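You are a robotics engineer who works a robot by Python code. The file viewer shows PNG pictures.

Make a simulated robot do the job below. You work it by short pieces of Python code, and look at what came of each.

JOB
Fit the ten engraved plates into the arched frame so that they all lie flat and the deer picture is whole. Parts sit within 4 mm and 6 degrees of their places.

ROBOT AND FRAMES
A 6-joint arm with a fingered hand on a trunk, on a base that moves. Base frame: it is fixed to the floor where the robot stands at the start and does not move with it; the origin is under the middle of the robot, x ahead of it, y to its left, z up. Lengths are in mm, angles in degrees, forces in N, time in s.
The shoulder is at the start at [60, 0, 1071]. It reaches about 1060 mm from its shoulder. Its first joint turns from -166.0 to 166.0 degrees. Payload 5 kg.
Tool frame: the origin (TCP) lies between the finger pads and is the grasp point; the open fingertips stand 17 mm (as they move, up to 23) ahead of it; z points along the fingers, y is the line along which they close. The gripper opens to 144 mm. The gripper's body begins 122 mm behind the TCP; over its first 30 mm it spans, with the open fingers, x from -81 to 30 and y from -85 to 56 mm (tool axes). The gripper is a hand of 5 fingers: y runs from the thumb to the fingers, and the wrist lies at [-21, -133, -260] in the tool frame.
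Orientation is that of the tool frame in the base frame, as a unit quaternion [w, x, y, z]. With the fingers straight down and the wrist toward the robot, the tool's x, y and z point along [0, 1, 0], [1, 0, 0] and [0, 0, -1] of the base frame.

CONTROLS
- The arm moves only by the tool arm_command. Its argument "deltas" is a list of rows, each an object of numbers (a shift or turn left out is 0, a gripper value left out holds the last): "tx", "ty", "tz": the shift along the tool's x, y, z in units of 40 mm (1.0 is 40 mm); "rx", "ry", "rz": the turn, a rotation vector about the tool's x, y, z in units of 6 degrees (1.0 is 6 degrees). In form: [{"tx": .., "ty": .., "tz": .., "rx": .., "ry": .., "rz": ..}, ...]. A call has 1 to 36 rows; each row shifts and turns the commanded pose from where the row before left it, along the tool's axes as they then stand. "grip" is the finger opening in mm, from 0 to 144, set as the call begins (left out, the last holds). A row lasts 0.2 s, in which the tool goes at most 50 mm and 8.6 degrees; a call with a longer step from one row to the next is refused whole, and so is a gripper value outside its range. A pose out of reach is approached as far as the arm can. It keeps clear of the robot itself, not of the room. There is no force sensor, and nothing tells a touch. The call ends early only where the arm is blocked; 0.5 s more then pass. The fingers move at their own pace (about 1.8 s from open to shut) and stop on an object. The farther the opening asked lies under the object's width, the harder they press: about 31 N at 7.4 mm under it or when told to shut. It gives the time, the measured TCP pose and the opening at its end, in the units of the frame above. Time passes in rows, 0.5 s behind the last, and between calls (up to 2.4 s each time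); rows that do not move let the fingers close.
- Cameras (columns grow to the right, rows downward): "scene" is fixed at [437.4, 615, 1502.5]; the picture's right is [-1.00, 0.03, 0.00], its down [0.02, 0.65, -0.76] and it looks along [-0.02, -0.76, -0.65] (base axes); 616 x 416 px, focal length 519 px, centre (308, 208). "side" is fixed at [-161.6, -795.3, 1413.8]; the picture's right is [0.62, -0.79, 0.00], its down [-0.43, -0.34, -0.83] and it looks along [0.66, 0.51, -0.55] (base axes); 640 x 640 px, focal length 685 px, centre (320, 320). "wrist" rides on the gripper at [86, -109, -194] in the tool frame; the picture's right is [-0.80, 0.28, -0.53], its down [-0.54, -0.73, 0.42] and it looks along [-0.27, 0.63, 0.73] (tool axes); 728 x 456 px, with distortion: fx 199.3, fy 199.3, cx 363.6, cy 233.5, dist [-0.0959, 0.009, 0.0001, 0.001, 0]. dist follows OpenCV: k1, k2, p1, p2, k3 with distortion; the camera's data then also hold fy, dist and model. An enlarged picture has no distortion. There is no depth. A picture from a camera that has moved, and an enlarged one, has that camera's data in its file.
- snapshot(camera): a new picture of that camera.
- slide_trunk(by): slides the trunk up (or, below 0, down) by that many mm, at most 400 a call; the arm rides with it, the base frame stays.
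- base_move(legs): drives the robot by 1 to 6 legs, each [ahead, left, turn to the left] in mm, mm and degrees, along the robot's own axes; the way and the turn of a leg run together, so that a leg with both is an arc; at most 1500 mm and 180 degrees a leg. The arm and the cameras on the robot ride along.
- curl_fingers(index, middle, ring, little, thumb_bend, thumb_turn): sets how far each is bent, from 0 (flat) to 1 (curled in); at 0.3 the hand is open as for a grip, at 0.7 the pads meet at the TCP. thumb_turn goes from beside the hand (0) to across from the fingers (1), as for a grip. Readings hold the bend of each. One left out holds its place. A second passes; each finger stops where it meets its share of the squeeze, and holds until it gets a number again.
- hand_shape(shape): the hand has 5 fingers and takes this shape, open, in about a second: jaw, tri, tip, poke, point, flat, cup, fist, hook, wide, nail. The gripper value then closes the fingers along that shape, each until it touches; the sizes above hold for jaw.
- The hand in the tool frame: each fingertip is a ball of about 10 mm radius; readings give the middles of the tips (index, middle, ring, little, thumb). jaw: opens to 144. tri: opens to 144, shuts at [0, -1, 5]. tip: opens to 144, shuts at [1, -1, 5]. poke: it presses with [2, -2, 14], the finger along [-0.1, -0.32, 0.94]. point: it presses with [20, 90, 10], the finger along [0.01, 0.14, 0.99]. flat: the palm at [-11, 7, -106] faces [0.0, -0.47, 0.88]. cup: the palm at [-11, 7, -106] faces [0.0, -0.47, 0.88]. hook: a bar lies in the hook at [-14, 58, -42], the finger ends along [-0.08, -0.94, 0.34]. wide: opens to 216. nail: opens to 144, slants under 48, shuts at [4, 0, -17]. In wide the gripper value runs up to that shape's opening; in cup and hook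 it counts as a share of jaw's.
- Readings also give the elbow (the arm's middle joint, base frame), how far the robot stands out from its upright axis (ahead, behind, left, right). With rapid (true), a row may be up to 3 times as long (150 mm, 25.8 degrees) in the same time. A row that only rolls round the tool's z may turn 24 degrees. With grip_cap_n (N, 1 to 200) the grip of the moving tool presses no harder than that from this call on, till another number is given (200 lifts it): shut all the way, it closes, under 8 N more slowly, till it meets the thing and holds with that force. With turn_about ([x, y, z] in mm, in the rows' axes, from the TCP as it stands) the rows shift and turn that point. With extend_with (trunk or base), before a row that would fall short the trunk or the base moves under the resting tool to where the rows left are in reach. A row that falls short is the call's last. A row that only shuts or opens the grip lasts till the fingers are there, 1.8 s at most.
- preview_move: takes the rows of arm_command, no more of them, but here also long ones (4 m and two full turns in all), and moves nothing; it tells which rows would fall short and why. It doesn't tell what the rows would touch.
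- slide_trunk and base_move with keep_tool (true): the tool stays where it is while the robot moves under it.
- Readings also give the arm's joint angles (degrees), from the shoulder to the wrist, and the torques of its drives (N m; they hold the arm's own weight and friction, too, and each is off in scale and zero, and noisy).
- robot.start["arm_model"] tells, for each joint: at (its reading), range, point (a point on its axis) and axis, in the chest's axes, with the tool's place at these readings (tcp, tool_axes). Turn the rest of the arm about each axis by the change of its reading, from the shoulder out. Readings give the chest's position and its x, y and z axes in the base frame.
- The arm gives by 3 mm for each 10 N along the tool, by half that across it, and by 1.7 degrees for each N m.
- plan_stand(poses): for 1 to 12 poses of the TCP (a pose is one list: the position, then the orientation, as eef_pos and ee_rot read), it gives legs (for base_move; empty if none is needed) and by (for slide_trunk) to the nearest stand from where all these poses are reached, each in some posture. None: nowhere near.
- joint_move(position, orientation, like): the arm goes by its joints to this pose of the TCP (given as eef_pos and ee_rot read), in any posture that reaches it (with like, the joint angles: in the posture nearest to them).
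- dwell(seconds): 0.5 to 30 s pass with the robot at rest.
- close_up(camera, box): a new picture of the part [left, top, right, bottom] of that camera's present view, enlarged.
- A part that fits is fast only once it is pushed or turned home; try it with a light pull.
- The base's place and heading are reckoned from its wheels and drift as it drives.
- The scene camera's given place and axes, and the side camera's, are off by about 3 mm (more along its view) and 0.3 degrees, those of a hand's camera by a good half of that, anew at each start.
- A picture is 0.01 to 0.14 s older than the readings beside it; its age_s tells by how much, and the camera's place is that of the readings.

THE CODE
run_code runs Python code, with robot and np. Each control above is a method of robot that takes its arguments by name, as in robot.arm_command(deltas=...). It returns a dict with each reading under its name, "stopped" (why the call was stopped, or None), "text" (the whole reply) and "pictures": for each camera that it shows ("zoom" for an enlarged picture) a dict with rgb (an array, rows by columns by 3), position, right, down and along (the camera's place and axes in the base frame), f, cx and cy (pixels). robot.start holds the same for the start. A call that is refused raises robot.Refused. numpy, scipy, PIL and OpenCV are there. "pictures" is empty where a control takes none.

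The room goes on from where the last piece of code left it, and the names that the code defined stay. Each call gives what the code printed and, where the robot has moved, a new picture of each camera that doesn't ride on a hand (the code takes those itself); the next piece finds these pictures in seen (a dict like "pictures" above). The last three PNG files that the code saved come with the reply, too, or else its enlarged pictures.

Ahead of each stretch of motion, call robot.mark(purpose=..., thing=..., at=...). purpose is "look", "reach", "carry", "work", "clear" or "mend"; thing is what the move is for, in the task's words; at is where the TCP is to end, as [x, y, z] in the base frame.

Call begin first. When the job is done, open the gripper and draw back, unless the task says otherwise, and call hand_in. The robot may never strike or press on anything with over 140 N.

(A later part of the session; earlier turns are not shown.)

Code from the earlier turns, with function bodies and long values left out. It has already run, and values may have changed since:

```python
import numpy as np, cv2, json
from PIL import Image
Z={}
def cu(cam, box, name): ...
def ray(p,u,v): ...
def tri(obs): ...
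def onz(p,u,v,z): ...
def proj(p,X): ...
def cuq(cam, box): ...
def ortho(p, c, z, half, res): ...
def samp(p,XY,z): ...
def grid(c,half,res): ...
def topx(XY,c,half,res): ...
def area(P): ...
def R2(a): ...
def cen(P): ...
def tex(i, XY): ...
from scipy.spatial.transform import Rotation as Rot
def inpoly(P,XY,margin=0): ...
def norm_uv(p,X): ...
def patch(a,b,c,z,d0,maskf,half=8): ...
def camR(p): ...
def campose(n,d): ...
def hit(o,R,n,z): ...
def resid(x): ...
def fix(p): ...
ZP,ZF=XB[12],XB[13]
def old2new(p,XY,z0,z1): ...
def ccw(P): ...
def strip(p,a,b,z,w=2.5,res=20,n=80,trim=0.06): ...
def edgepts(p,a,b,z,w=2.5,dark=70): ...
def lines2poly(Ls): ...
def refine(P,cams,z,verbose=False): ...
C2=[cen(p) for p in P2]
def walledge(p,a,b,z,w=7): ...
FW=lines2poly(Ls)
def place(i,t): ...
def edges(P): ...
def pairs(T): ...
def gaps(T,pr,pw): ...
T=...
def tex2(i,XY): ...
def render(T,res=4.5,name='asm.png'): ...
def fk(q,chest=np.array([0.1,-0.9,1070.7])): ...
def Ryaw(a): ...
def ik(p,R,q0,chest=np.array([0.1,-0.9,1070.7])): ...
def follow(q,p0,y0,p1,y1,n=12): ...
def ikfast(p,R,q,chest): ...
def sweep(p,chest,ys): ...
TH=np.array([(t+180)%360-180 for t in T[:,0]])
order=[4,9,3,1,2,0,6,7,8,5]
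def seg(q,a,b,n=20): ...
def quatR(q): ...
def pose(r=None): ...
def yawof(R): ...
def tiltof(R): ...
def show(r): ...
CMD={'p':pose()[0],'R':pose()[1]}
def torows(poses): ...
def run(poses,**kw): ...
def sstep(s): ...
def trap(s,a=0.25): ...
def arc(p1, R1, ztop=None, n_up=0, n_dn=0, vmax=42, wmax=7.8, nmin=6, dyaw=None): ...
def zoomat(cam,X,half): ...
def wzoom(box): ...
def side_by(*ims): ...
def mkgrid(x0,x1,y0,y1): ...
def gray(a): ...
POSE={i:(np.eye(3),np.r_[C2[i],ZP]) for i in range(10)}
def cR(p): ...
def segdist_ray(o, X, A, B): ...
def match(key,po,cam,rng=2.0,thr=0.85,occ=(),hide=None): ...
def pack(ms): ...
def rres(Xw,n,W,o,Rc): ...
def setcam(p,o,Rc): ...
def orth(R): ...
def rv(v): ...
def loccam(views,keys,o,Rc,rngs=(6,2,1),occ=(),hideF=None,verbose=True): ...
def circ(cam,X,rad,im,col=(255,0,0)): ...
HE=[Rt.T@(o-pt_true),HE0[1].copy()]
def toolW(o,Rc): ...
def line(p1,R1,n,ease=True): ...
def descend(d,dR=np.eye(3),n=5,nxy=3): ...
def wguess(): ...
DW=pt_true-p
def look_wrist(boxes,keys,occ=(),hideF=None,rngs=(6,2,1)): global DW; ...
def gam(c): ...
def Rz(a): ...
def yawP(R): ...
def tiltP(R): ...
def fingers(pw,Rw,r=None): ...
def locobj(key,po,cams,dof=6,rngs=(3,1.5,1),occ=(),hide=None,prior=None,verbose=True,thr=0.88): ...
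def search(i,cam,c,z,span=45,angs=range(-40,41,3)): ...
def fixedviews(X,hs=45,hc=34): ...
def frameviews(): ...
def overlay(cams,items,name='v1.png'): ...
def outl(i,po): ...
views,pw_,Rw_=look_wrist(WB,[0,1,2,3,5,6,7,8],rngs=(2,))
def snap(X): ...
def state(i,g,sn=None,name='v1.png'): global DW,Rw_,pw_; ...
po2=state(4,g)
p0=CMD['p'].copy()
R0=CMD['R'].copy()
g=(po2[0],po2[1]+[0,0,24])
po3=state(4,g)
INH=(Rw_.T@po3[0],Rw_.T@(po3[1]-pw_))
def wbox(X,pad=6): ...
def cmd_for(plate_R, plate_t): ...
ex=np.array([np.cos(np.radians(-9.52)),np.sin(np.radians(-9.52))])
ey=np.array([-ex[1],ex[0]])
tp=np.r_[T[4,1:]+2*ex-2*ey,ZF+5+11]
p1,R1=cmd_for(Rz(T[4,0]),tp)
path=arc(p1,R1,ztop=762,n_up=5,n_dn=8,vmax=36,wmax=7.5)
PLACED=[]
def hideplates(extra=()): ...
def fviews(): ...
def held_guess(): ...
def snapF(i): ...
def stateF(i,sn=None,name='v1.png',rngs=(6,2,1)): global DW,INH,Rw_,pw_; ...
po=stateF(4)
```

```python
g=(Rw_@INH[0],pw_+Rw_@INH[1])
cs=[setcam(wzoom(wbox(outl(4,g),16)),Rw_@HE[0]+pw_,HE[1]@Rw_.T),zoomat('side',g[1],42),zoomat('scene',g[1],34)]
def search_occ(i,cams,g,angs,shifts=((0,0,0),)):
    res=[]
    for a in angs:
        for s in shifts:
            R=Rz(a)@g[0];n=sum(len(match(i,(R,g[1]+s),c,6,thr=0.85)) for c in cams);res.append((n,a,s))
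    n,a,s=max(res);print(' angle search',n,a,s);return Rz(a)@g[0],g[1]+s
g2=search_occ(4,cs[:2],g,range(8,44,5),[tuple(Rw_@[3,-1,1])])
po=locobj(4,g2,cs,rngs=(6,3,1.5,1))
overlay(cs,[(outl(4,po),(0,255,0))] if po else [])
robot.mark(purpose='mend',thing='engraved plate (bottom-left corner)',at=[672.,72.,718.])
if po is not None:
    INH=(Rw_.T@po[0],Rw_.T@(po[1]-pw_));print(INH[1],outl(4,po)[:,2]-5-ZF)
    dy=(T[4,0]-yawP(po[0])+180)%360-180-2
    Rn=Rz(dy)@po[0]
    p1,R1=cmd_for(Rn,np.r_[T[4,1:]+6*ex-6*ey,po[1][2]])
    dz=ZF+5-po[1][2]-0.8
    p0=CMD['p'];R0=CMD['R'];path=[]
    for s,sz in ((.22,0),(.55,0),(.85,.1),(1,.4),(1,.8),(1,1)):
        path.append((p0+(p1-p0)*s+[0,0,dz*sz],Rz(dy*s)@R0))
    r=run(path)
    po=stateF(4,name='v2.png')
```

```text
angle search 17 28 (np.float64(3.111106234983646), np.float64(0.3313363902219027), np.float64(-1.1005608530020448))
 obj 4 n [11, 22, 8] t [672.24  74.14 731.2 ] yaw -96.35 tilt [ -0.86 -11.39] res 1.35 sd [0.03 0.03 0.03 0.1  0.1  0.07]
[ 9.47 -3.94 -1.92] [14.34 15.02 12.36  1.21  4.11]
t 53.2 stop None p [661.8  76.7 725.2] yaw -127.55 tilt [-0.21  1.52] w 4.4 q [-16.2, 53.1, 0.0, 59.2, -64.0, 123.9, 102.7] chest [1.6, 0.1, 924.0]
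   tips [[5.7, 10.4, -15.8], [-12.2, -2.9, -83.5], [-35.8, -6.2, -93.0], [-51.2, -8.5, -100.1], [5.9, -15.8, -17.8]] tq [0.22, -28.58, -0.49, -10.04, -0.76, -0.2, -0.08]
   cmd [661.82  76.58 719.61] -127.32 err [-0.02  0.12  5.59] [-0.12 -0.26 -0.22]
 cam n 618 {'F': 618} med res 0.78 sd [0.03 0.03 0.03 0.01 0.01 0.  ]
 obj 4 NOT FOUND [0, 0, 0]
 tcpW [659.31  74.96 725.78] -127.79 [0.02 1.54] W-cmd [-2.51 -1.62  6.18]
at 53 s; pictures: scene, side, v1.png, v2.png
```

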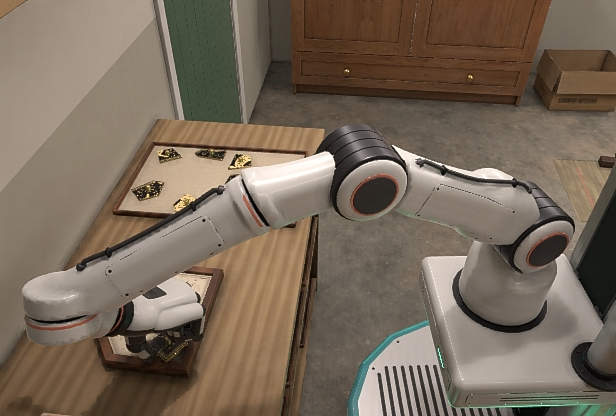

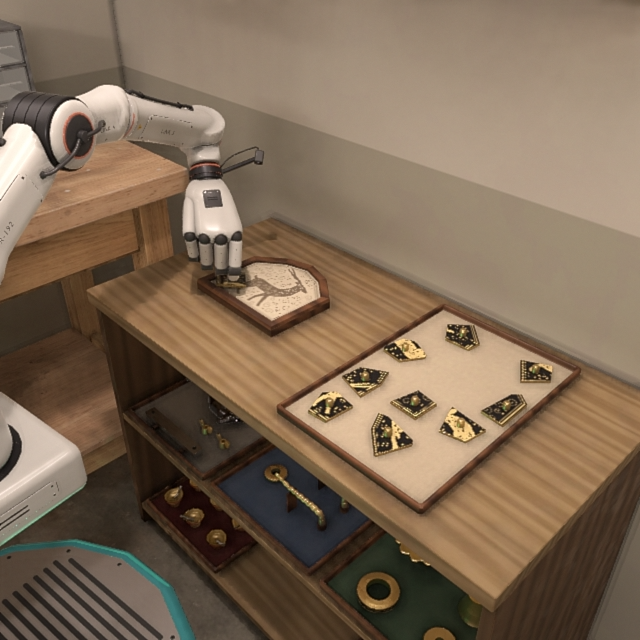

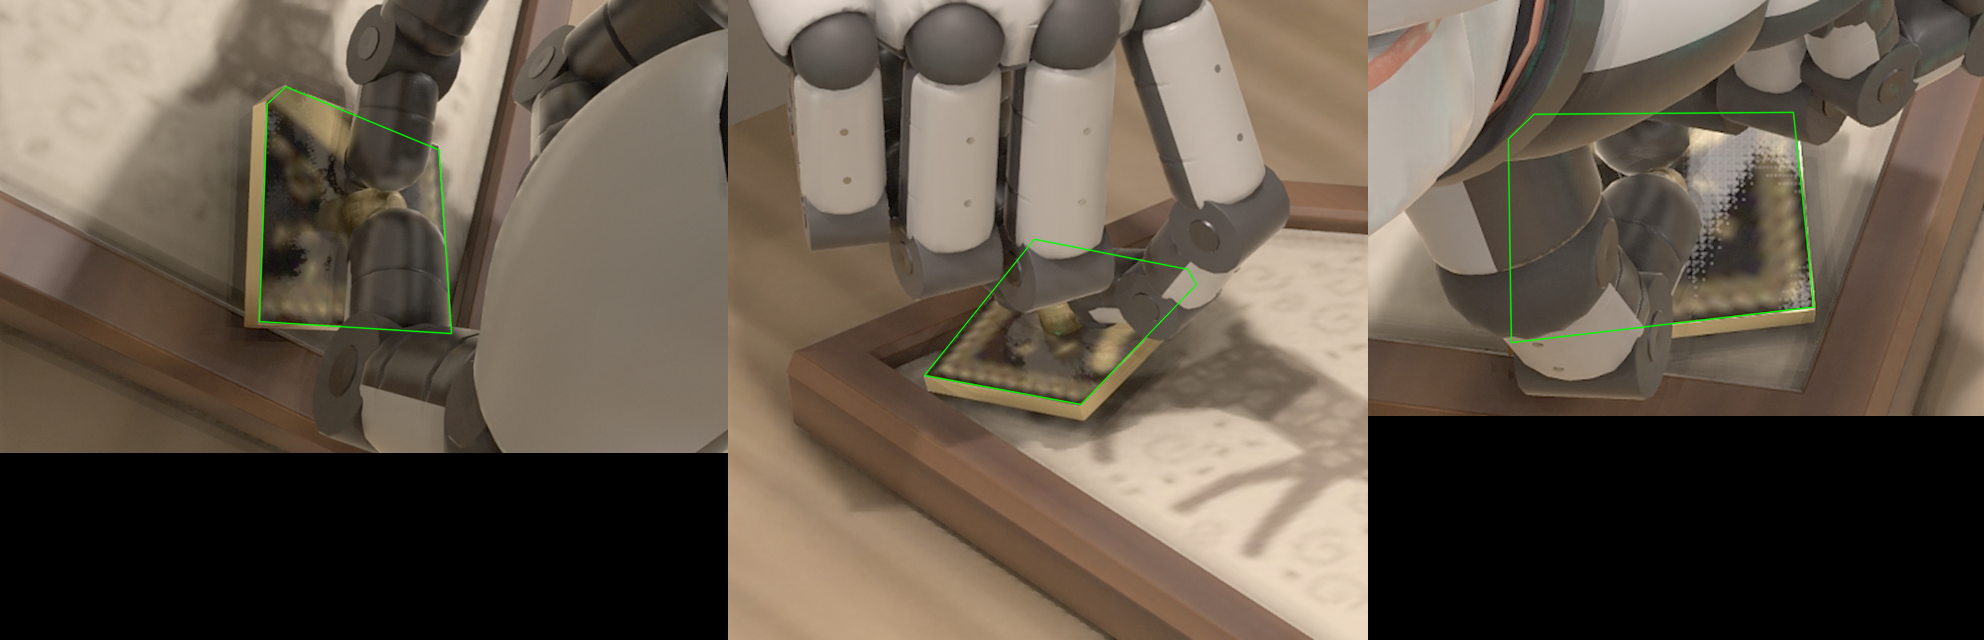

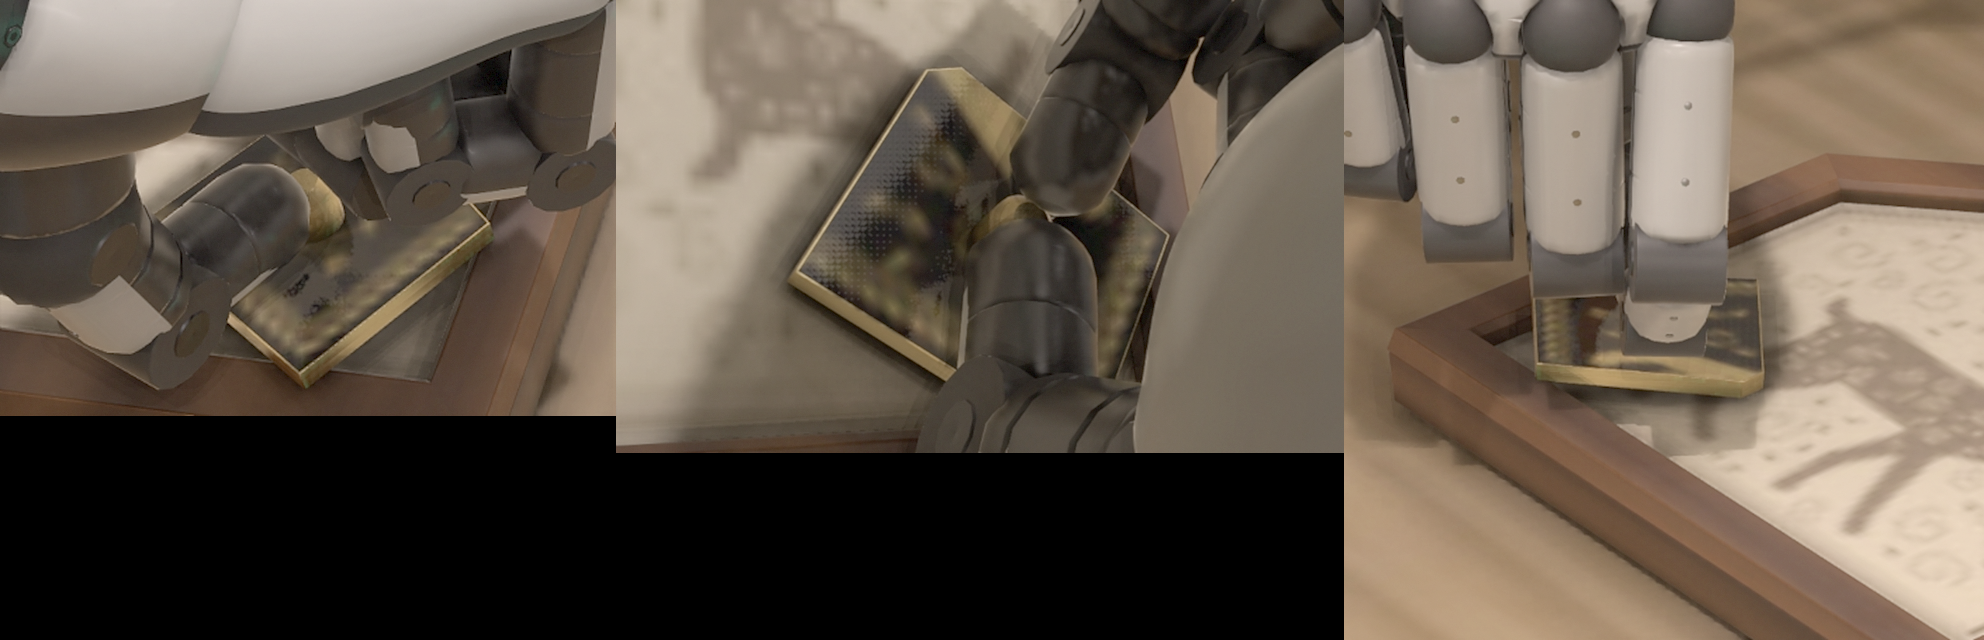

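```python
INH0=(np.array(Ryaw(19.8).T@Rz(2.6)),np.array([5.0,-2.7,-4.5]))
g=(Rw_@INH0[0],pw_+Rw_@INH0[1])
cs=[setcam(wzoom(wbox(outl(4,g),16)),Rw_@HE[0]+pw_,HE[1]@Rw_.T),zoomat('side',g[1],42),zoomat('scene',g[1],34)]
g2=search_occ(4,cs,g,range(-20,21,5))
po=locobj(4,g2,cs,rngs=(6,3,1.5,1),thr=0.85)
INH=(Rw_.T@po[0],Rw_.T@(po[1]-pw_));print(INH[1],outl(4,po)[:,2]-5-ZF)
p0=CMD['p'].copy();R0=CMD['R'].copy()
r=run([(p0+[0,0,z],R0) for z in (3,7,10,11)],grip=0,grip_cap_n=12)
po=stateF(4,name='v2.png')
```

```text
angle search 40 -5 (0, 0, 0)
 obj 4 n [11, 22, 15] t [666.52  73.84 726.37] yaw -153.28 tilt [5.32 4.87] res 0.80 sd [0.02 0.02 0.02 0.05 0.03 0.06]
[ 6.37 -3.52 -0.78] [ 0.43 -0.2   0.05  7.46  7.03]
t 54.3 stop None p [663.1  77.6 730.5] yaw -127.43 tilt [-0.1   1.85] w 3.8 q [-16.2, 52.8, 0.0, 59.1, -64.7, 124.9, 101.6] chest [1.2, 0.2, 922.2]
   tips [[4.6, 9.9, -16.2], [-12.2, -2.9, -83.5], [-35.8, -6.2, -93.0], [-51.2, -8.5, -100.1], [4.8, -16.2, -18.0]] tq [0.1, -34.87, -0.56, -12.93, -1.68, 0.54, -0.06]
   cmd [661.82  76.58 730.61] -127.32 err [ 1.28  1.02 -0.11] [-0.01  0.07 -0.11]
 cam n 602 {'F': 602} med res 0.46 sd [0.02 0.02 0.03 0.01 0.01 0.  ]
 obj 4 n [14, 8, 23] t [665.2   73.98 730.62] yaw -152.33 tilt [5.04 6.06] res 0.76 sd [0.02 0.02 0.02 0.05 0.03 0.05]
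 tcpW [658.78  74.62 730.35] -127.57 [0.01 1.81] W-cmd [-3.04 -1.96 -0.26]
 in hand [ 5.47 -3.4  -0.47] change [-0.9   0.13  0.32] [-0.68 -0.54 -0.72]
at 54 s; pictures: scene, side, v2.png
```

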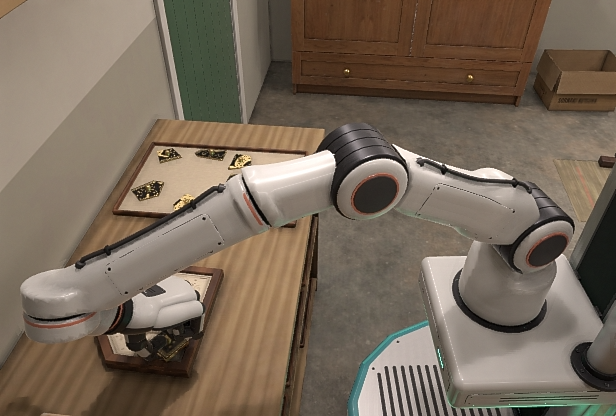

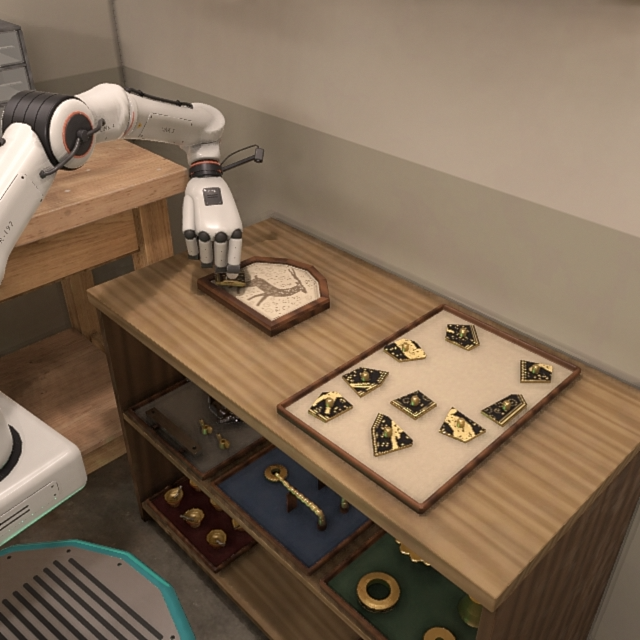

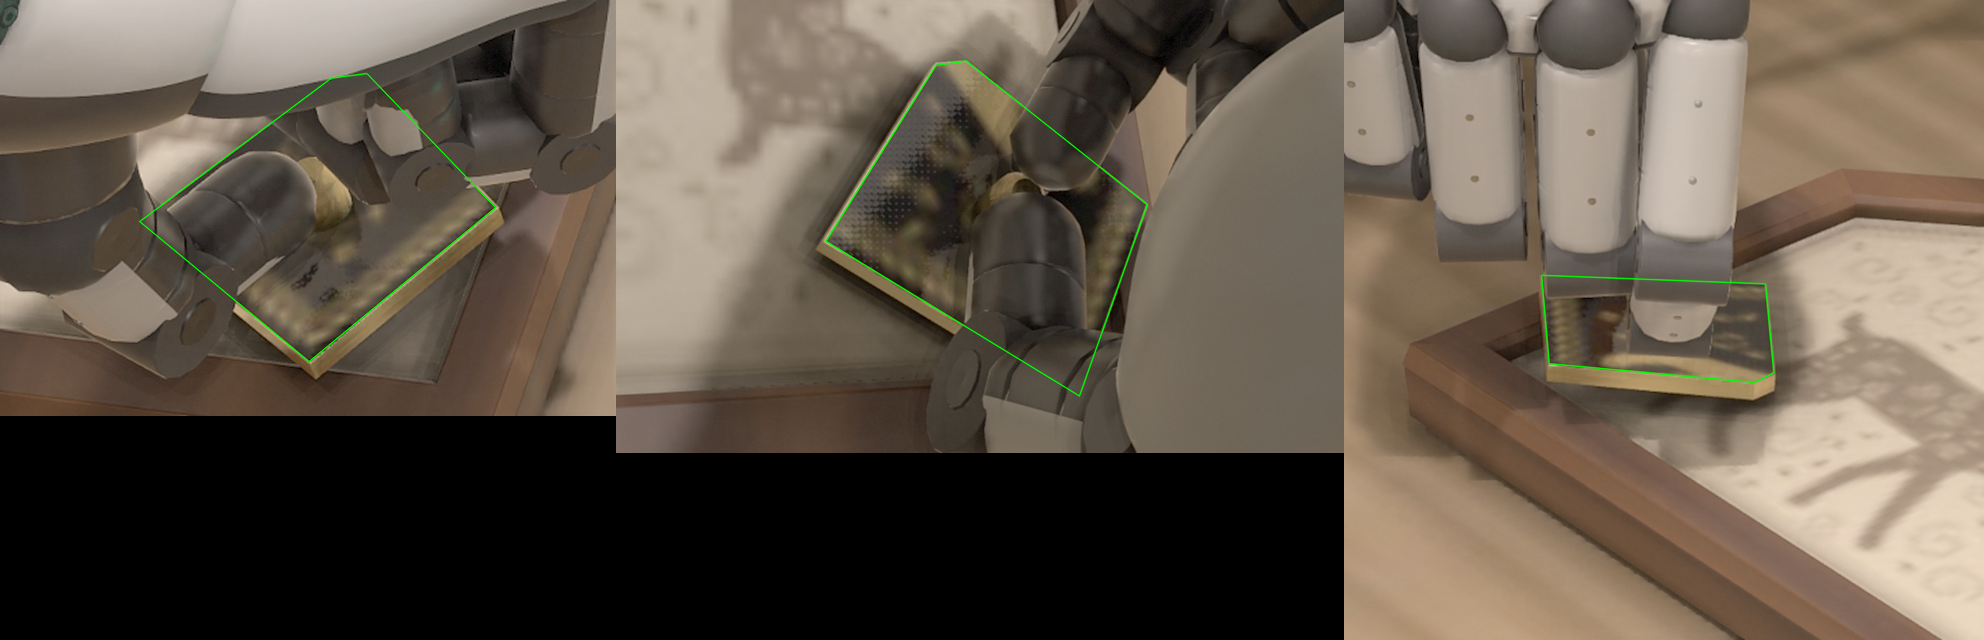

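```python
def flat(R): return Rz(yawP(R))
dy=(T[4,0]-yawP(po[0])+180)%360-180
p1,R1=cmd_for(Rz(dy)@po[0],np.r_[T[4,1:]+4*ex-4*ey,po[1][2]])
dz=ZF+5-po[1][2]-1.0
p0=CMD['p'];R0=CMD['R'];path=[]
for s,z in ((.12,2),(.33,4),(.56,4),(.78,3),(.94,1),(1,0.35*dz),(1,.8*dz),(1,dz)):
    path.append((p0+(p1-p0)*min(1,1.5*s)+[0,0,z],Rz(dy*s)@R0))
robot.mark(purpose='mend',thing='engraved plate (bottom-left corner)',at=[float(x) for x in path[-1][0]])
r=run(path)
INH=(Rz(-yawof(Rw_)).T@np.eye(3),INH[1]) if False else (Rw_.T@flat(po[0]),INH[1])
po=stateF(4,name='v2.png')
if po is not None: print(outl(4,po)[:,2]-5-ZF)
```

```text
t 56.1 stop None p [665.8  72.9 725. ] yaw -94.80 tilt [-0.86  1.3 ] w 1.2 q [-19.4, 41.6, 0.0, 79.5, -63.1, 95.4, 97.6] chest [0.9, 0.2, 922.3]
   tips [[4.8, 9.9, -14.9], [-12.2, -2.9, -83.5], [-35.8, -6.2, -93.0], [-51.2, -8.5, -100.1], [5.0, -15.2, -16.5]] tq [-0.74, -29.92, -0.2, -12.43, -1.79, 0.12, -0.07]
   cmd [665.24  72.69 721.85] -94.56 err [0.56 0.21 3.15] [ 0.18 -0.15 -0.25]
 cam n 508 {'F': 508} med res 0.56 sd [0.03 0.02 0.04 0.01 0.01 0.  ]
 obj 4 n [21, 17, 20] t [668.75  72.65 722.8 ] yaw -118.94 tilt [0.08 0.25] res 0.87 sd [0.01 0.01 0.02 0.05 0.05 0.03]
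 tcpW [662.27  70.6  724.23] -94.89 [-0.75  1.44] W-cmd [-2.97 -2.09  2.38]
 in hand [ 6.31 -2.61  1.24] change [0.84 0.78 1.71] [-0.18 -0.31 -0.7 ]
[-0.19 -0.21 -0.18  0.09  0.05]
at 56 s; pictures: scene, side, v2.png
```

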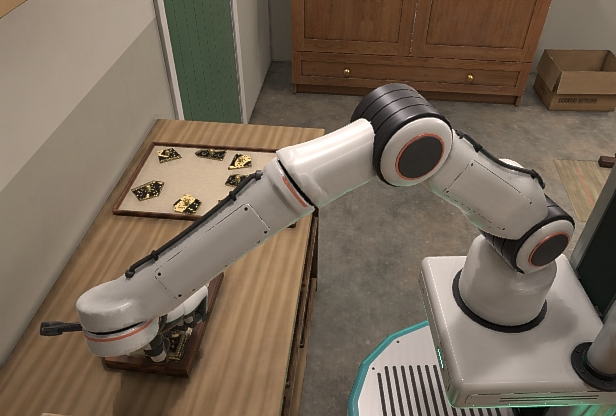

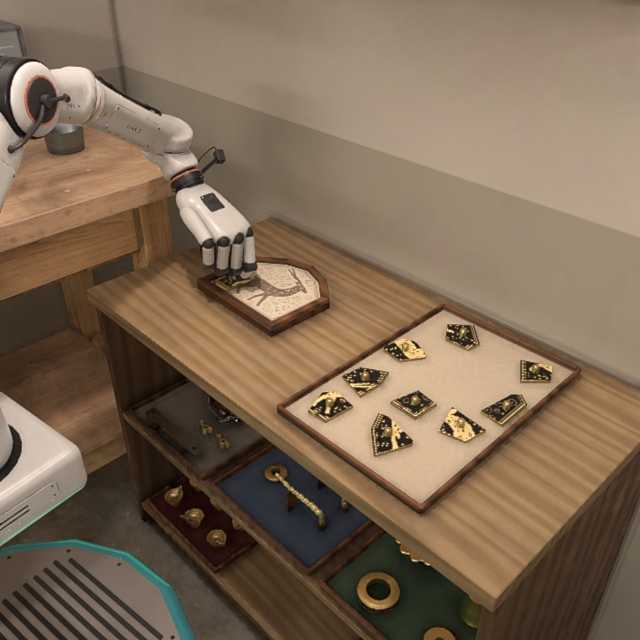

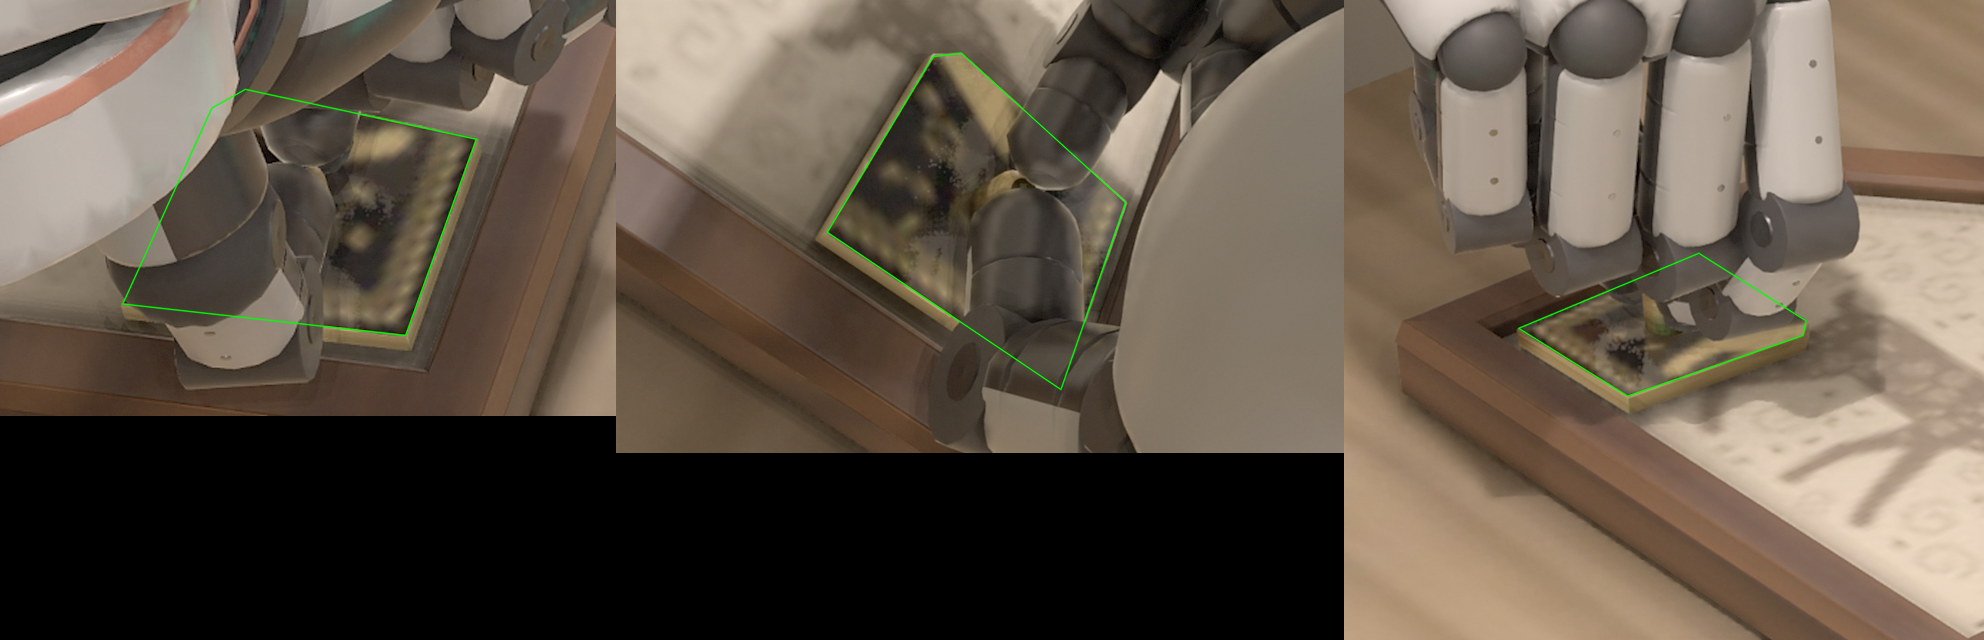

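```python
goal=T[4,1:]+0.75*(-ex+ey)
d=np.r_[goal-po[1][:2]+0.5*(-ex+ey),1.2];dy=(T[4,0]-yawP(po[0])+180)%360-180;print(d,dy)
robot.mark(purpose='work',thing='engraved plate (bottom-left corner)',at=[float(x) for x in CMD['p']+d])
r=run(line(CMD['p']+d,Rz(dy)@CMD['R'],4))
po=stateF(4,name='v2.png',rngs=(3,1))
print('off',po[1][:2]-goal,outl(4,po)[:,2]-5-ZF)
locobj('F',POSE['F'],frameviews(),dof=3,rngs=(2,1))
```

```text
[-5.11  7.06  1.2 ] -0.6173158521379492
t 57.1 stop None p [660.8  78.9 724.1] yaw -95.26 tilt [-0.85  1.42] w 1.8 q [-20.1, 41.5, 0.0, 79.7, -63.0, 96.2, 98.2] chest [1.0, 0.2, 922.2]
   tips [[4.8, 9.9, -14.9], [-12.2, -2.9, -83.5], [-35.8, -6.2, -93.0], [-51.2, -8.5, -100.1], [4.0, -14.8, -16.5]] tq [-1.28, -30.68, -0.6, -12.8, -1.45, 0.53, -0.15]
   cmd [660.13  79.76 723.05] -95.17 err [ 0.67 -0.86  1.05] [ 0.17 -0.04 -0.09]
 cam n 558 {'F': 558} med res 0.60 sd [0.03 0.02 0.04 0.01 0.01 0.  ]
 obj 4 n [20, 17, 20] t [664.24  79.03 722.83] yaw -119.41 tilt [0.07 0.16] res 0.99 sd [0.01 0.01 0.02 0.04 0.05 0.03]
 tcpW [657.4   77.15 724.24] -95.50 [-0.79  1.49] W-cmd [-2.72 -2.61  1.19]
 in hand [ 6.65 -2.55  1.21] change [ 0.34  0.07 -0.03] [ 0.05  0.13 -0.14]
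off [ 0.19 -0.11] [-0.12 -0.13 -0.1   0.07  0.04]
 obj F n [257, 0] t [  0.     0.08 717.86] yaw -0.01 tilt [-0.  0.] res 0.18 sd [0. 0. 0.]
at 57 s; pictures: scene, side, v2.png
```

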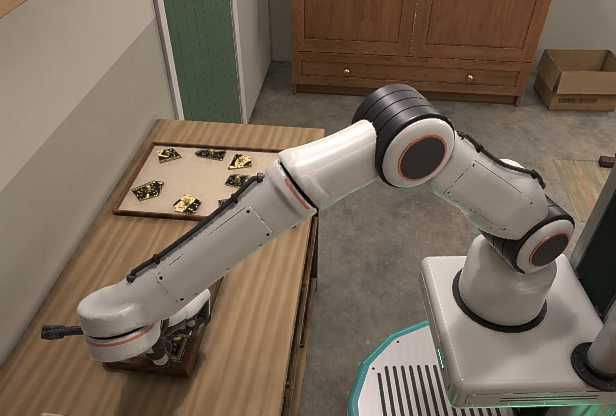

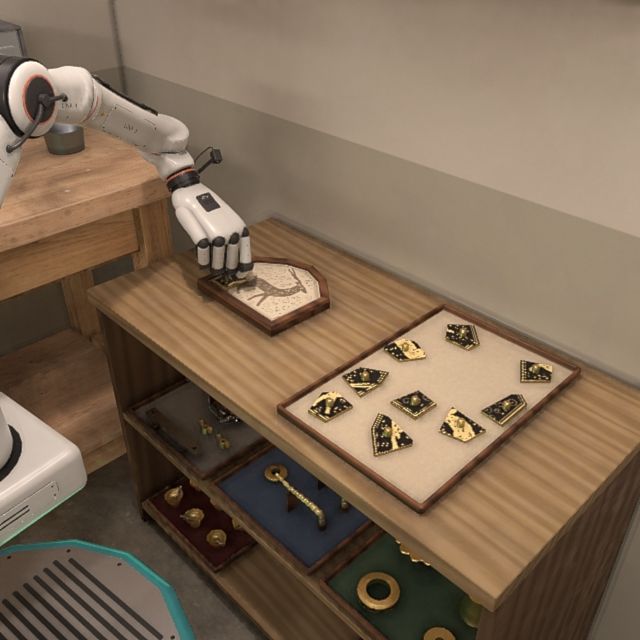

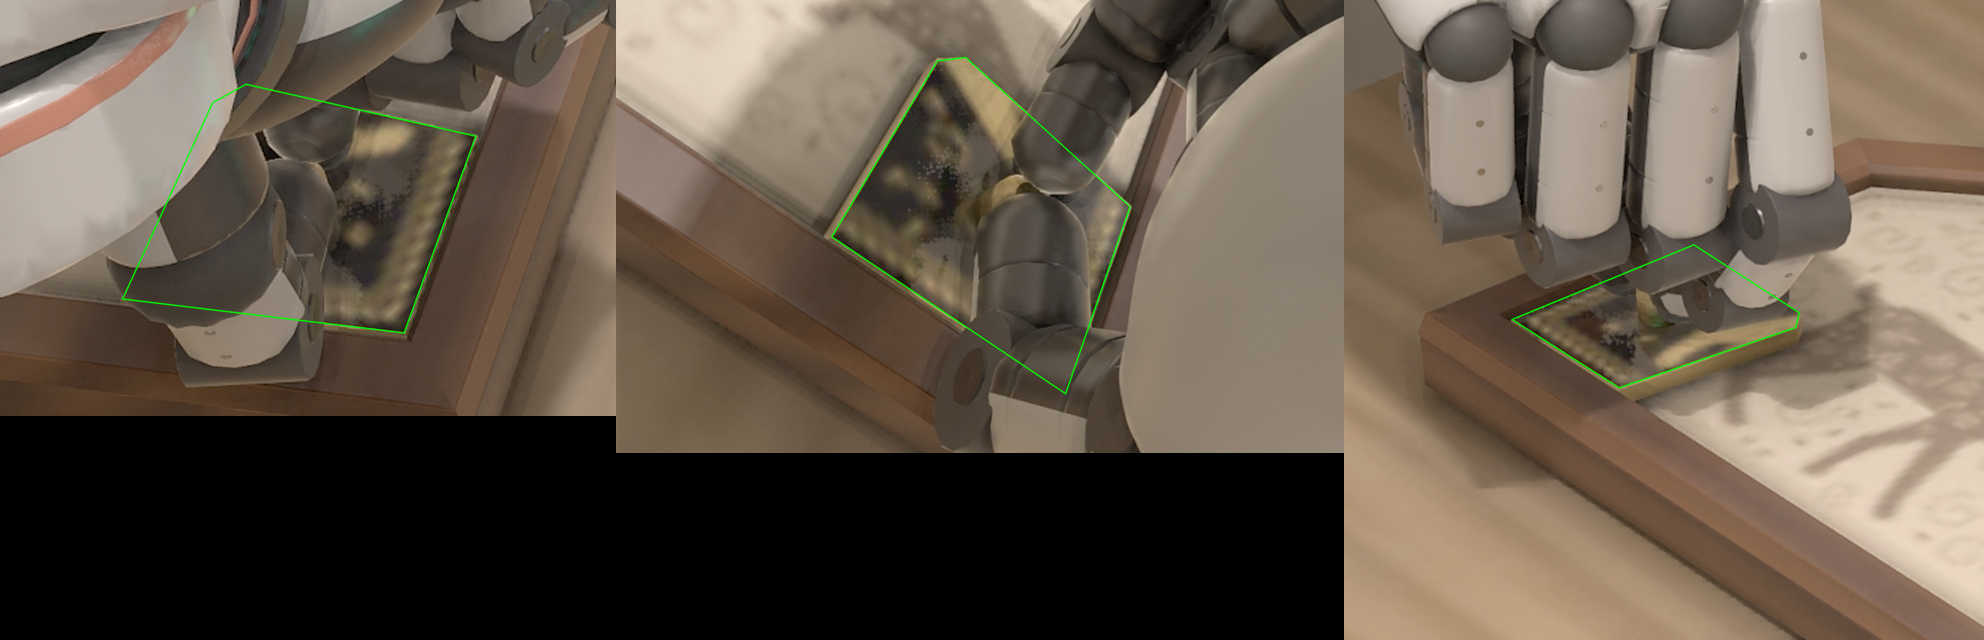

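```python
POSE[4]=(Rz(yawP(po[0])),np.r_[po[1][:2],ZF+5]);PLACED=[4]
a,b=np.radians([-0.86,-11.39]);zax=np.array([np.sin(b),-np.sin(a),0]);zax[2]=np.sqrt(1-zax@zax)
xax=np.array([np.cos(np.radians(-96.35)),np.sin(np.radians(-96.35)),0]);xax[2]=-(xax@zax)/zax[2];xax/=np.linalg.norm(xax)
Rt_=np.stack([xax,np.cross(zax,xax),zax],1);X=outl(4,(Rt_,np.array([672.24,74.14,731.2])));Xb=X-5*zax
for x,xb in zip(X,Xb): print(x,round(xb[2]-ZF,1),[round(float((c-x[:2])@m),1) for l,c,d,m in edges(FW) if l in (5,6)],[round(float((c-xb[:2])@m),1) for l,c,d,m in edges(FW) if l in (5,6)])
def knuckle_clear(c,yaw,knobs):
    u=np.array([np.cos(np.radians(yaw)),np.sin(np.radians(yaw))]);best=99
    for k in knobs:
        v=k-c;s=np.clip(v@u,-54,48);best=min(best,np.linalg.norm(v-s*u)-12-6)
    return best
done=[4]
for i in order[1:]:
    kn=[T[j,1:] for j in done];tr=[POSE[j][1][:2] for j in range(10) if j not in done and j!=i]
    okk=[y for y in range(-130,91,5) if knuckle_clear(T[i,1:],y,kn)>3 and knuckle_clear(C2[i],y-TH[i],tr)>5]
    print(i,round(TH[i]),'put yaws',okk);done.append(i)
```

```text
[700.3   51.9  737.19] 14.4 [46.4, 70.3] [46.4, 71.3]
[704.19  58.47 737.88] 15.1 [39.3, 73.1] [39.2, 74.1]
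[694.55 105.59 735.21] 12.5 [-5.6, 55.8] [-5.6, 56.8]
[638.17  91.58 724.07] 1.3 [17.6, 2.5] [17.5, 3.5]
[649.06  45.51 726.97] 4.2 [61.2, 20.9] [61.1, 21.8]
9 56 put yaws [-80, -75, -70, -65, -60, -55, -50, -45, -40, -35, -30, -25, -20, -15, -10, -5, 0, 5, 10, 15, 20, 25, 30, 35, 40, 45]
3 134 put yaws [-130, -125, -120, -115, -110, -105, -100, -95, -90, -85, -80, -75, -70, -65, -60, -55, -50, -45, -40, -35, -30, 10, 15, 20, 25, 30, 35, 40, 45, 50, 55, 60, 65, 70, 75, 80, 85, 90]
1 108 put yaws [-130, -125, -120, -115, -110, -105, -100, -95, -90, -85, -80, -75, -30, -25, -20, -15, -10, -5, 0, 5, 10, 15, 20, 25, 30, 35, 40, 45, 50, 55, 60, 65, 70, 75, 80, 85, 90]
2 -162 put yaws [-90, -85, -80, -75, -70, -65, -60, -55, -50, -45, -40, 25, 30, 35, 40, 45, 90]
0 -7 put yaws [-125, -120, -115, -60, -55, -50, -45, -40, -35, -30, -25, -20, -15, -10, -5, 0, 5, 10, 15, 50, 55, 60, 65]
6 -155 put yaws [-130, -125, -120, -75, -70, -65, -60, -55, -50, -45, -40, -35, -30, -25, -20, -15, -10, -5, 0, 5, 10, 15, 20, 25, 30, 35, 40, 45, 50, 55, 60, 65]
7 -96 put yaws [-130, -125, -120, -115, -65, -60, -55, -50, -45, 30, 35, 40, 45, 50, 55, 60, 65]
8 -2 put yaws [-70, -65, -60, -55, -50, -45, -40, -35, -30, -25, -20, -15, -10, -5, 0, 5, 10, 15, 20, 25, 30, 35, 40, 45]
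5 1 put yaws [-80, -75, -70, -65, -60, -55, -50, -45, -40, -35, -30, 5, 10, 15, 20, 25, 30, 35, 40, 45]
at 57 s; pictures: none, as the robot has not moved
```

```python
a=fix(Z['side_tray']);b=fix(Z['scene_tray'])
TR=[]
for (u1,v1),(u2,v2) in (((22,322),(553,321)),((303,521),(591,112)),((615,250),(142,85)),((347,122),(29,285))):
    X,e=tri([(a,u1,v1),(b,u2,v2)]);TR.append(X);print(X,np.round(e,1))
TR=np.array(TR)
ims=[zoomat('side',TR[1],14),zoomat('scene',TR[1],14),zoomat('side',TR[2],14),zoomat('scene',TR[2],14)]
out=[]
for c,X in zip(ims,TR[[1,1,2,2]]):
    im=gam(c)
    for z in range(700,724,2):
        u,v=proj(c,[X[0],X[1],z]);cv2.circle(im,(int(u),int(v)),2,(255,0,0) if z%10 else (0,0,255),-1)
    out.append(im)
Image.fromarray(np.vstack([side_by(*out[:2]),side_by(*out[2:])])).save('v1.png');TRZ=ims
```

```text
[ 443.23 -246.48  712.16] [1.3 1.3]
[ 405.41 -522.41  713.32] [0.3 0.3]
[ 818.78 -577.44  712.34] [0.9 0.9]
[ 855.82 -301.62  711.12] [1.3 1.3]
at 57 s; pictures: v1.png
```

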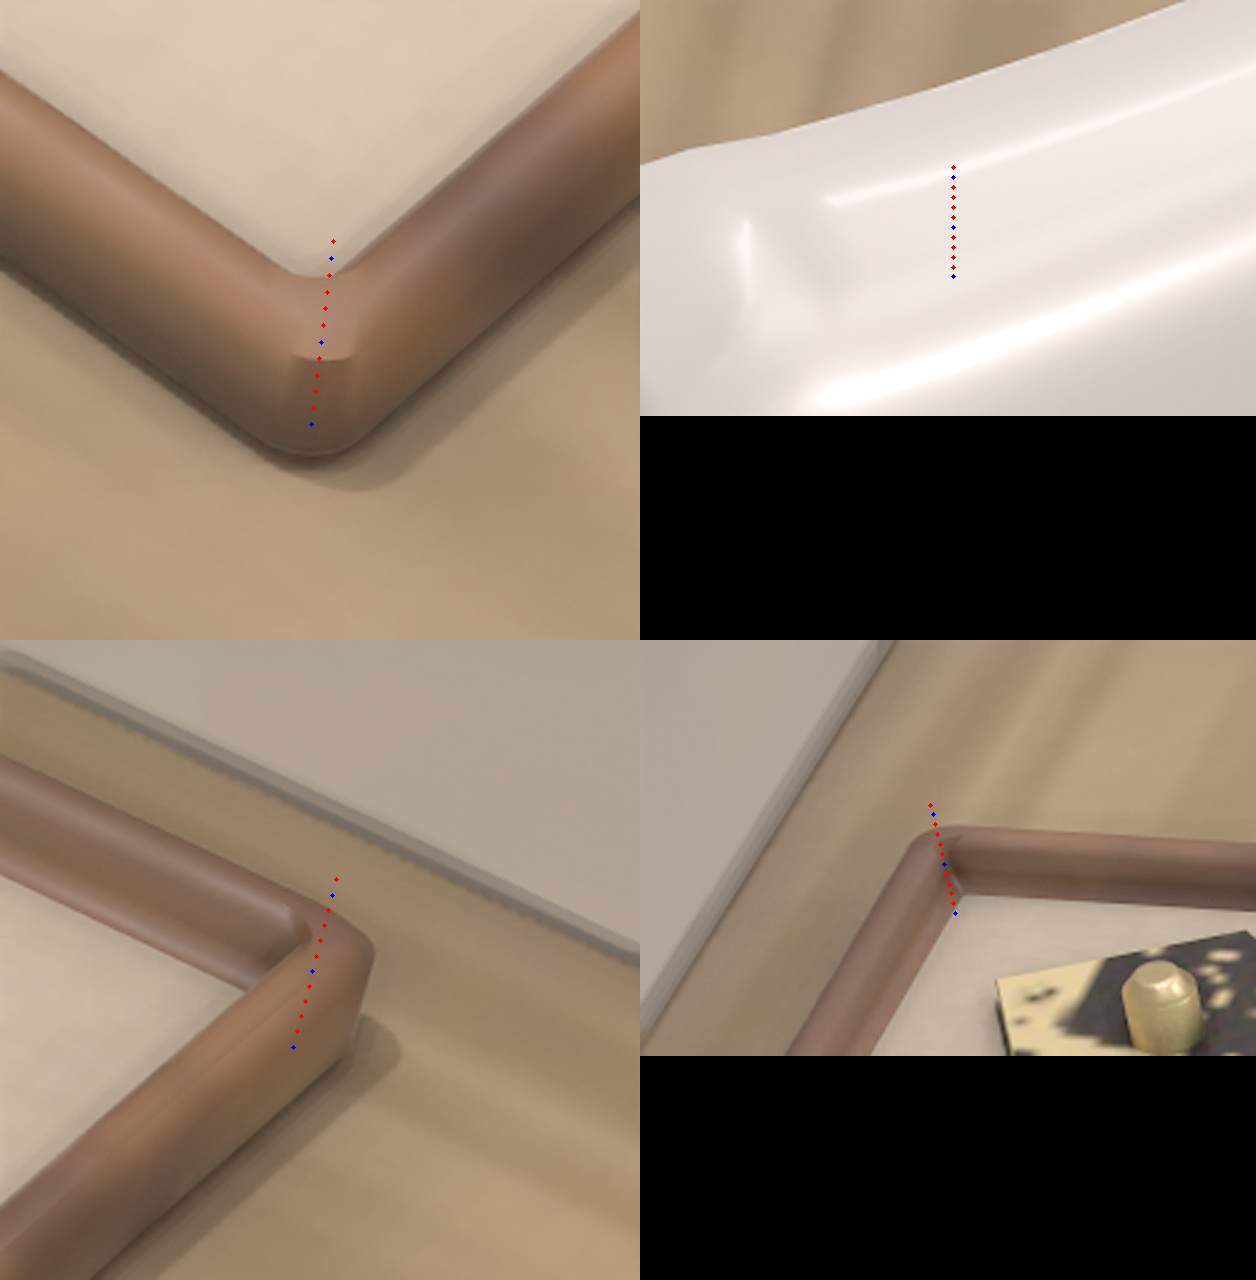

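```python
def mark(purpose,thing,at): robot.mark(purpose=purpose,thing=thing,at=[round(float(x),1) for x in at])
NAME={4:'bottom-left corner',9:'hind leg',3:'tail',1:'antler tips',2:'body',0:'front legs',6:'head',7:'neck',8:'right edge',5:'bottom-right corner'}
def nm(i): return 'engraved plate (%s)'%NAME[i]
def release(i,up=30):
    p0=CMD['p'].copy();R0=CMD['R'].copy();mark('clear',nm(i),p0+[0,0,up])
    return run([(p0,R0)]+[(p0+[0,0,up*s],R0) for s in (0.12,0.42,0.78,1)],grip=22)
def wallgaps(i,po,others=None):
    P=outl(i,po)[:,:2];Wp=FW@POSE['F'][0][:2,:2].T+POSE['F'][1][:2];out={}
    for l,c,d,m in edges(Wp):
        g=np.sort((c-P)@m)
        if g[0]<4: out['w%d'%l]=np.round(g[:2] if g[1]<5 else g[:1],2)
    for j in (PLACED if others is None else others):
        if j==i: continue
        Q=outl(j,POSE[j])[:,:2];s=sep(P,Q)
        if s<4: out[j]=round(s,2)
    return out
def sep(P,Q):
    return max(max(((Q-a)@n).min() for k,a,b,n in edges(P)),max(((P-a)@n).min() for k,a,b,n in edges(Q)))
def check_placed(keys,name='v1.png',wrist=True):
    global pw_,Rw_,DW
    fv=frameviews()
    f=locobj('F',POSE['F'],fv,dof=3,rngs=(3,1),hide=hideplates())
    if f is not None: POSE['F']=f
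    for k in keys:
        cs=fixedviews(POSE[k][1]);q=locobj(k,POSE[k],cs,rngs=(4,1.5,1))
        if q is not None:
            POSE[k]=q;print('    off nominal',q[1][:2]-T[k,1:],'%.2f'%((yawP(q[0])-T[k,0]+180)%360-180),'corner z',outl(k,q)[:,2]-5-ZF)
    for k in keys: print('    gaps',k,wallgaps(k,POSE[k]))
    overlay(fv,[(outl(k,POSE[k]),(0,255,0)) for k in PLACED],name)
r=release(4)
check_placed([4])
```

```text
t 59.6 stop None p [660.1  81.2 753.1] yaw -95.37 tilt [-0.85  1.53] w 22.4 q [-20.2, 39.4, 0.0, 78.8, -64.1, 99.6, 95.0] chest [0.9, 0.2, 922.3]
   tips [[4.3, 21.3, -16.2], [-11.8, -4.9, -67.4], [-35.4, -9.7, -79.3], [-52.5, -11.4, -87.6], [2.5, -21.5, -17.4]] tq [-0.28, -31.49, -0.58, -12.19, -2.07, 0.32, -0.02]
   cmd [660.13  79.76 753.05] -95.17 err [-0.03  1.44  0.05] [ 0.18  0.07 -0.2 ]
 obj F n [260, 5] t [  0.     0.06 717.86] yaw -0.00 tilt [-0.  0.] res 0.20 sd [0. 0. 0.]
 obj 4 n [57, 27] t [664.3   79.07 722.87] yaw -119.38 tilt [0.04 0.03] res 0.60 sd [0.01 0.01 0.01 0.02 0.02 0.03]
    off nominal [-0.36  0.8 ] 0.19 corner z [-0.02 -0.02  0.    0.04  0.02]
    gaps 4 {'w5': array([0.33, 0.5 ]), 'w6': array([0.56, 0.71])}
at 60 s; pictures: scene, side, v1.png
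```

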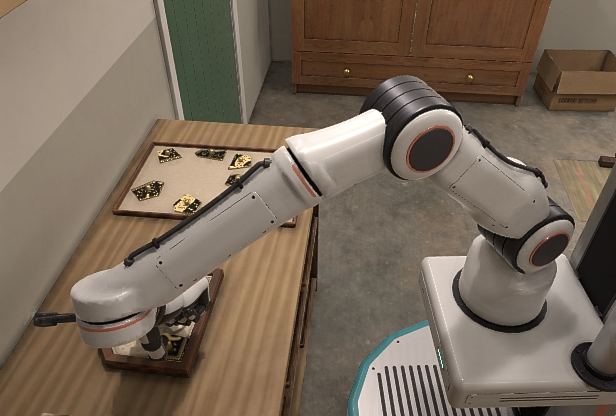

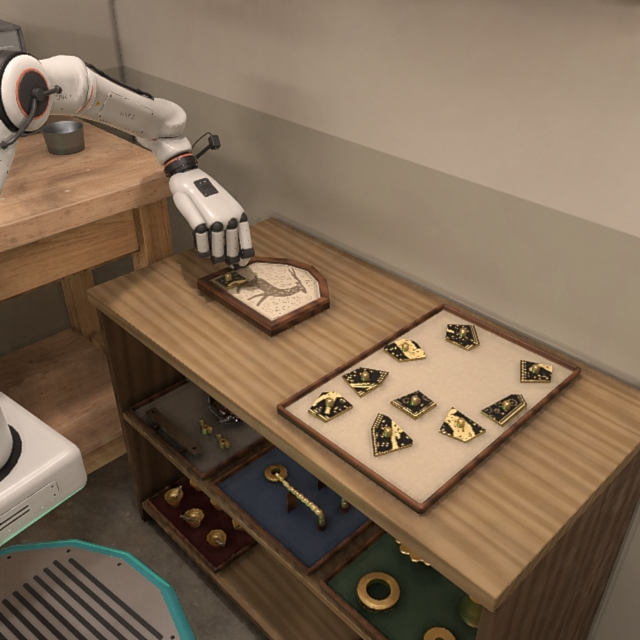

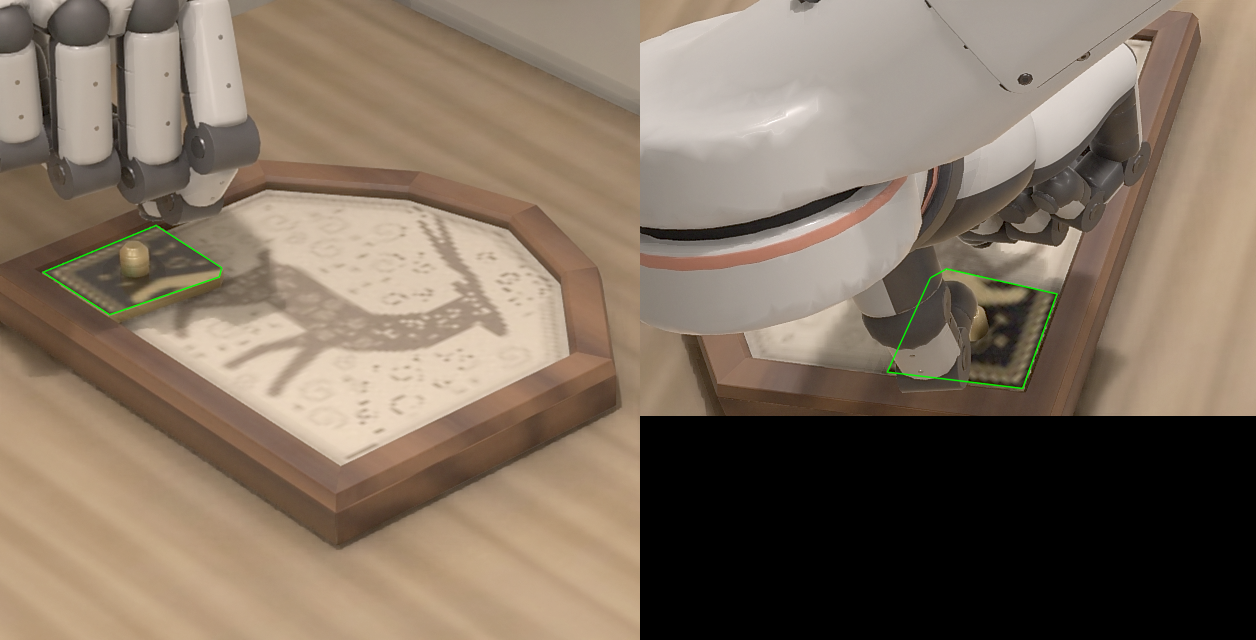

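```python
PIN=np.array([4.2,-1.5,-6.0])
WC=np.array([-2.3,-0.5,0.7])
def trayviews(i):
    ks=[k for k in range(10) if k not in PLACED];vs=[]
    o,Rc=wguess()
    for k in ks:
        Y=Rc@(POSE[k][1]-o)
        if Y[2]>60 and abs(Y[0]/Y[2])<1.9 and abs(Y[1]/Y[2])<1.15: vs.append((k,wzoom(wbox(outl(k,POSE[k]),5))))
    Wp=np.c_[FW,np.full(7,ZF)];Y=Rc@(Wp.mean(0)-o)
    if Y[2]>60 and abs(Y[0]/Y[2])<2.0 and abs(Y[1]/Y[2])<1.2: vs.append(('F',wzoom(wbox(Wp,3))))
    return vs
def locate_tray(i,rngs=(6,2,1),vs=None,skip=()):
    global pw_,Rw_,DW
    vs=vs or trayviews(i);o,Rc=wguess()
    keys=[k for k,v in vs if k not in skip]+([k for k in PLACED] if any(k=='F' for k,v in vs) else [])
    o,Rc,ms=loccam([v for k,v in vs],keys,o,Rc,rngs=rngs,hideF=hideplates());pw_,Rw_=toolW(o,Rc);DW=pw_-pose()[0]
    print(' tcpW',pw_,'%.2f'%yawof(Rw_),tiltof(Rw_),'W-cmd',pw_-CMD['p'])
    return vs
def goto_pick(i,yaw,hover=30,ztop=785):
    R=Ryaw(yaw);p=POSE[i][1]-R@PIN-WC
    mark('reach',nm(i),p)
    path=arc(p+[0,0,hover],R,ztop=ztop,n_up=6,n_dn=8,vmax=44,wmax=8.2)
    pv=robot.preview_move(deltas=torows(path))['text'].split('\n')[0];print(len(path),pv)
    if 'every row is in reach' not in pv: return
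    run(path)
    cs=fixedviews(POSE[i][1]);q=locobj(i,POSE[i],cs,dof=3,rngs=(5,1.5))
    if q is not None: print('  moved by',q[1]-POSE[i][1]);POSE[i]=q
    vs=locate_tray(i)
    print('  foot in tool',Rw_.T@(POSE[i][1]-pw_))
    overlay(cs+[v for k,v in vs if k==i],[(outl(i,POSE[i]),(0,255,0))])
goto_pick(9,-38)
```

```text
28 every row is in reach
t 66.3 stop None p [ 772.9 -525.5  736.4] yaw -38.05 tilt [-0.2   0.16] w 22.4 q [37.7, 65.9, 0.0, 34.3, -13.5, 49.6, -12.4] chest [2.4, -0.7, 924.2]
   tips [[4.3, 21.3, -16.2], [-11.8, -4.9, -67.4], [-35.4, -9.7, -79.3], [-51.5, -11.2, -88.4], [2.5, -21.5, -17.4]] tq [-0.36, -40.97, -0.96, -16.71, -0.02, -1.72, -0.03]
   cmd [ 772.   -526.94  735.19] -38.00 err [0.9  1.44 1.21] [-0.2   0.16 -0.05]
 obj 9 n [43, 44] t [ 771.09 -523.2   711.89] yaw 0.00 tilt [-0.  0.] res 0.42 sd [0.01 0.01 0.02]
  moved by [-0.01  0.01  0.  ]
 cam n 148 {3: 70, 8: 48, 9: 30} med res 0.34 sd [0.05 0.07 0.03 0.02 0.01 0.  ]
 tcpW [ 768.84 -526.03  736.21] -38.27 [-0.18  0.21] W-cmd [-3.16  0.91  1.02]
  foot in tool [ 3.73  0.04 24.3 ]
at 66 s; pictures: scene, side, v1.png
```

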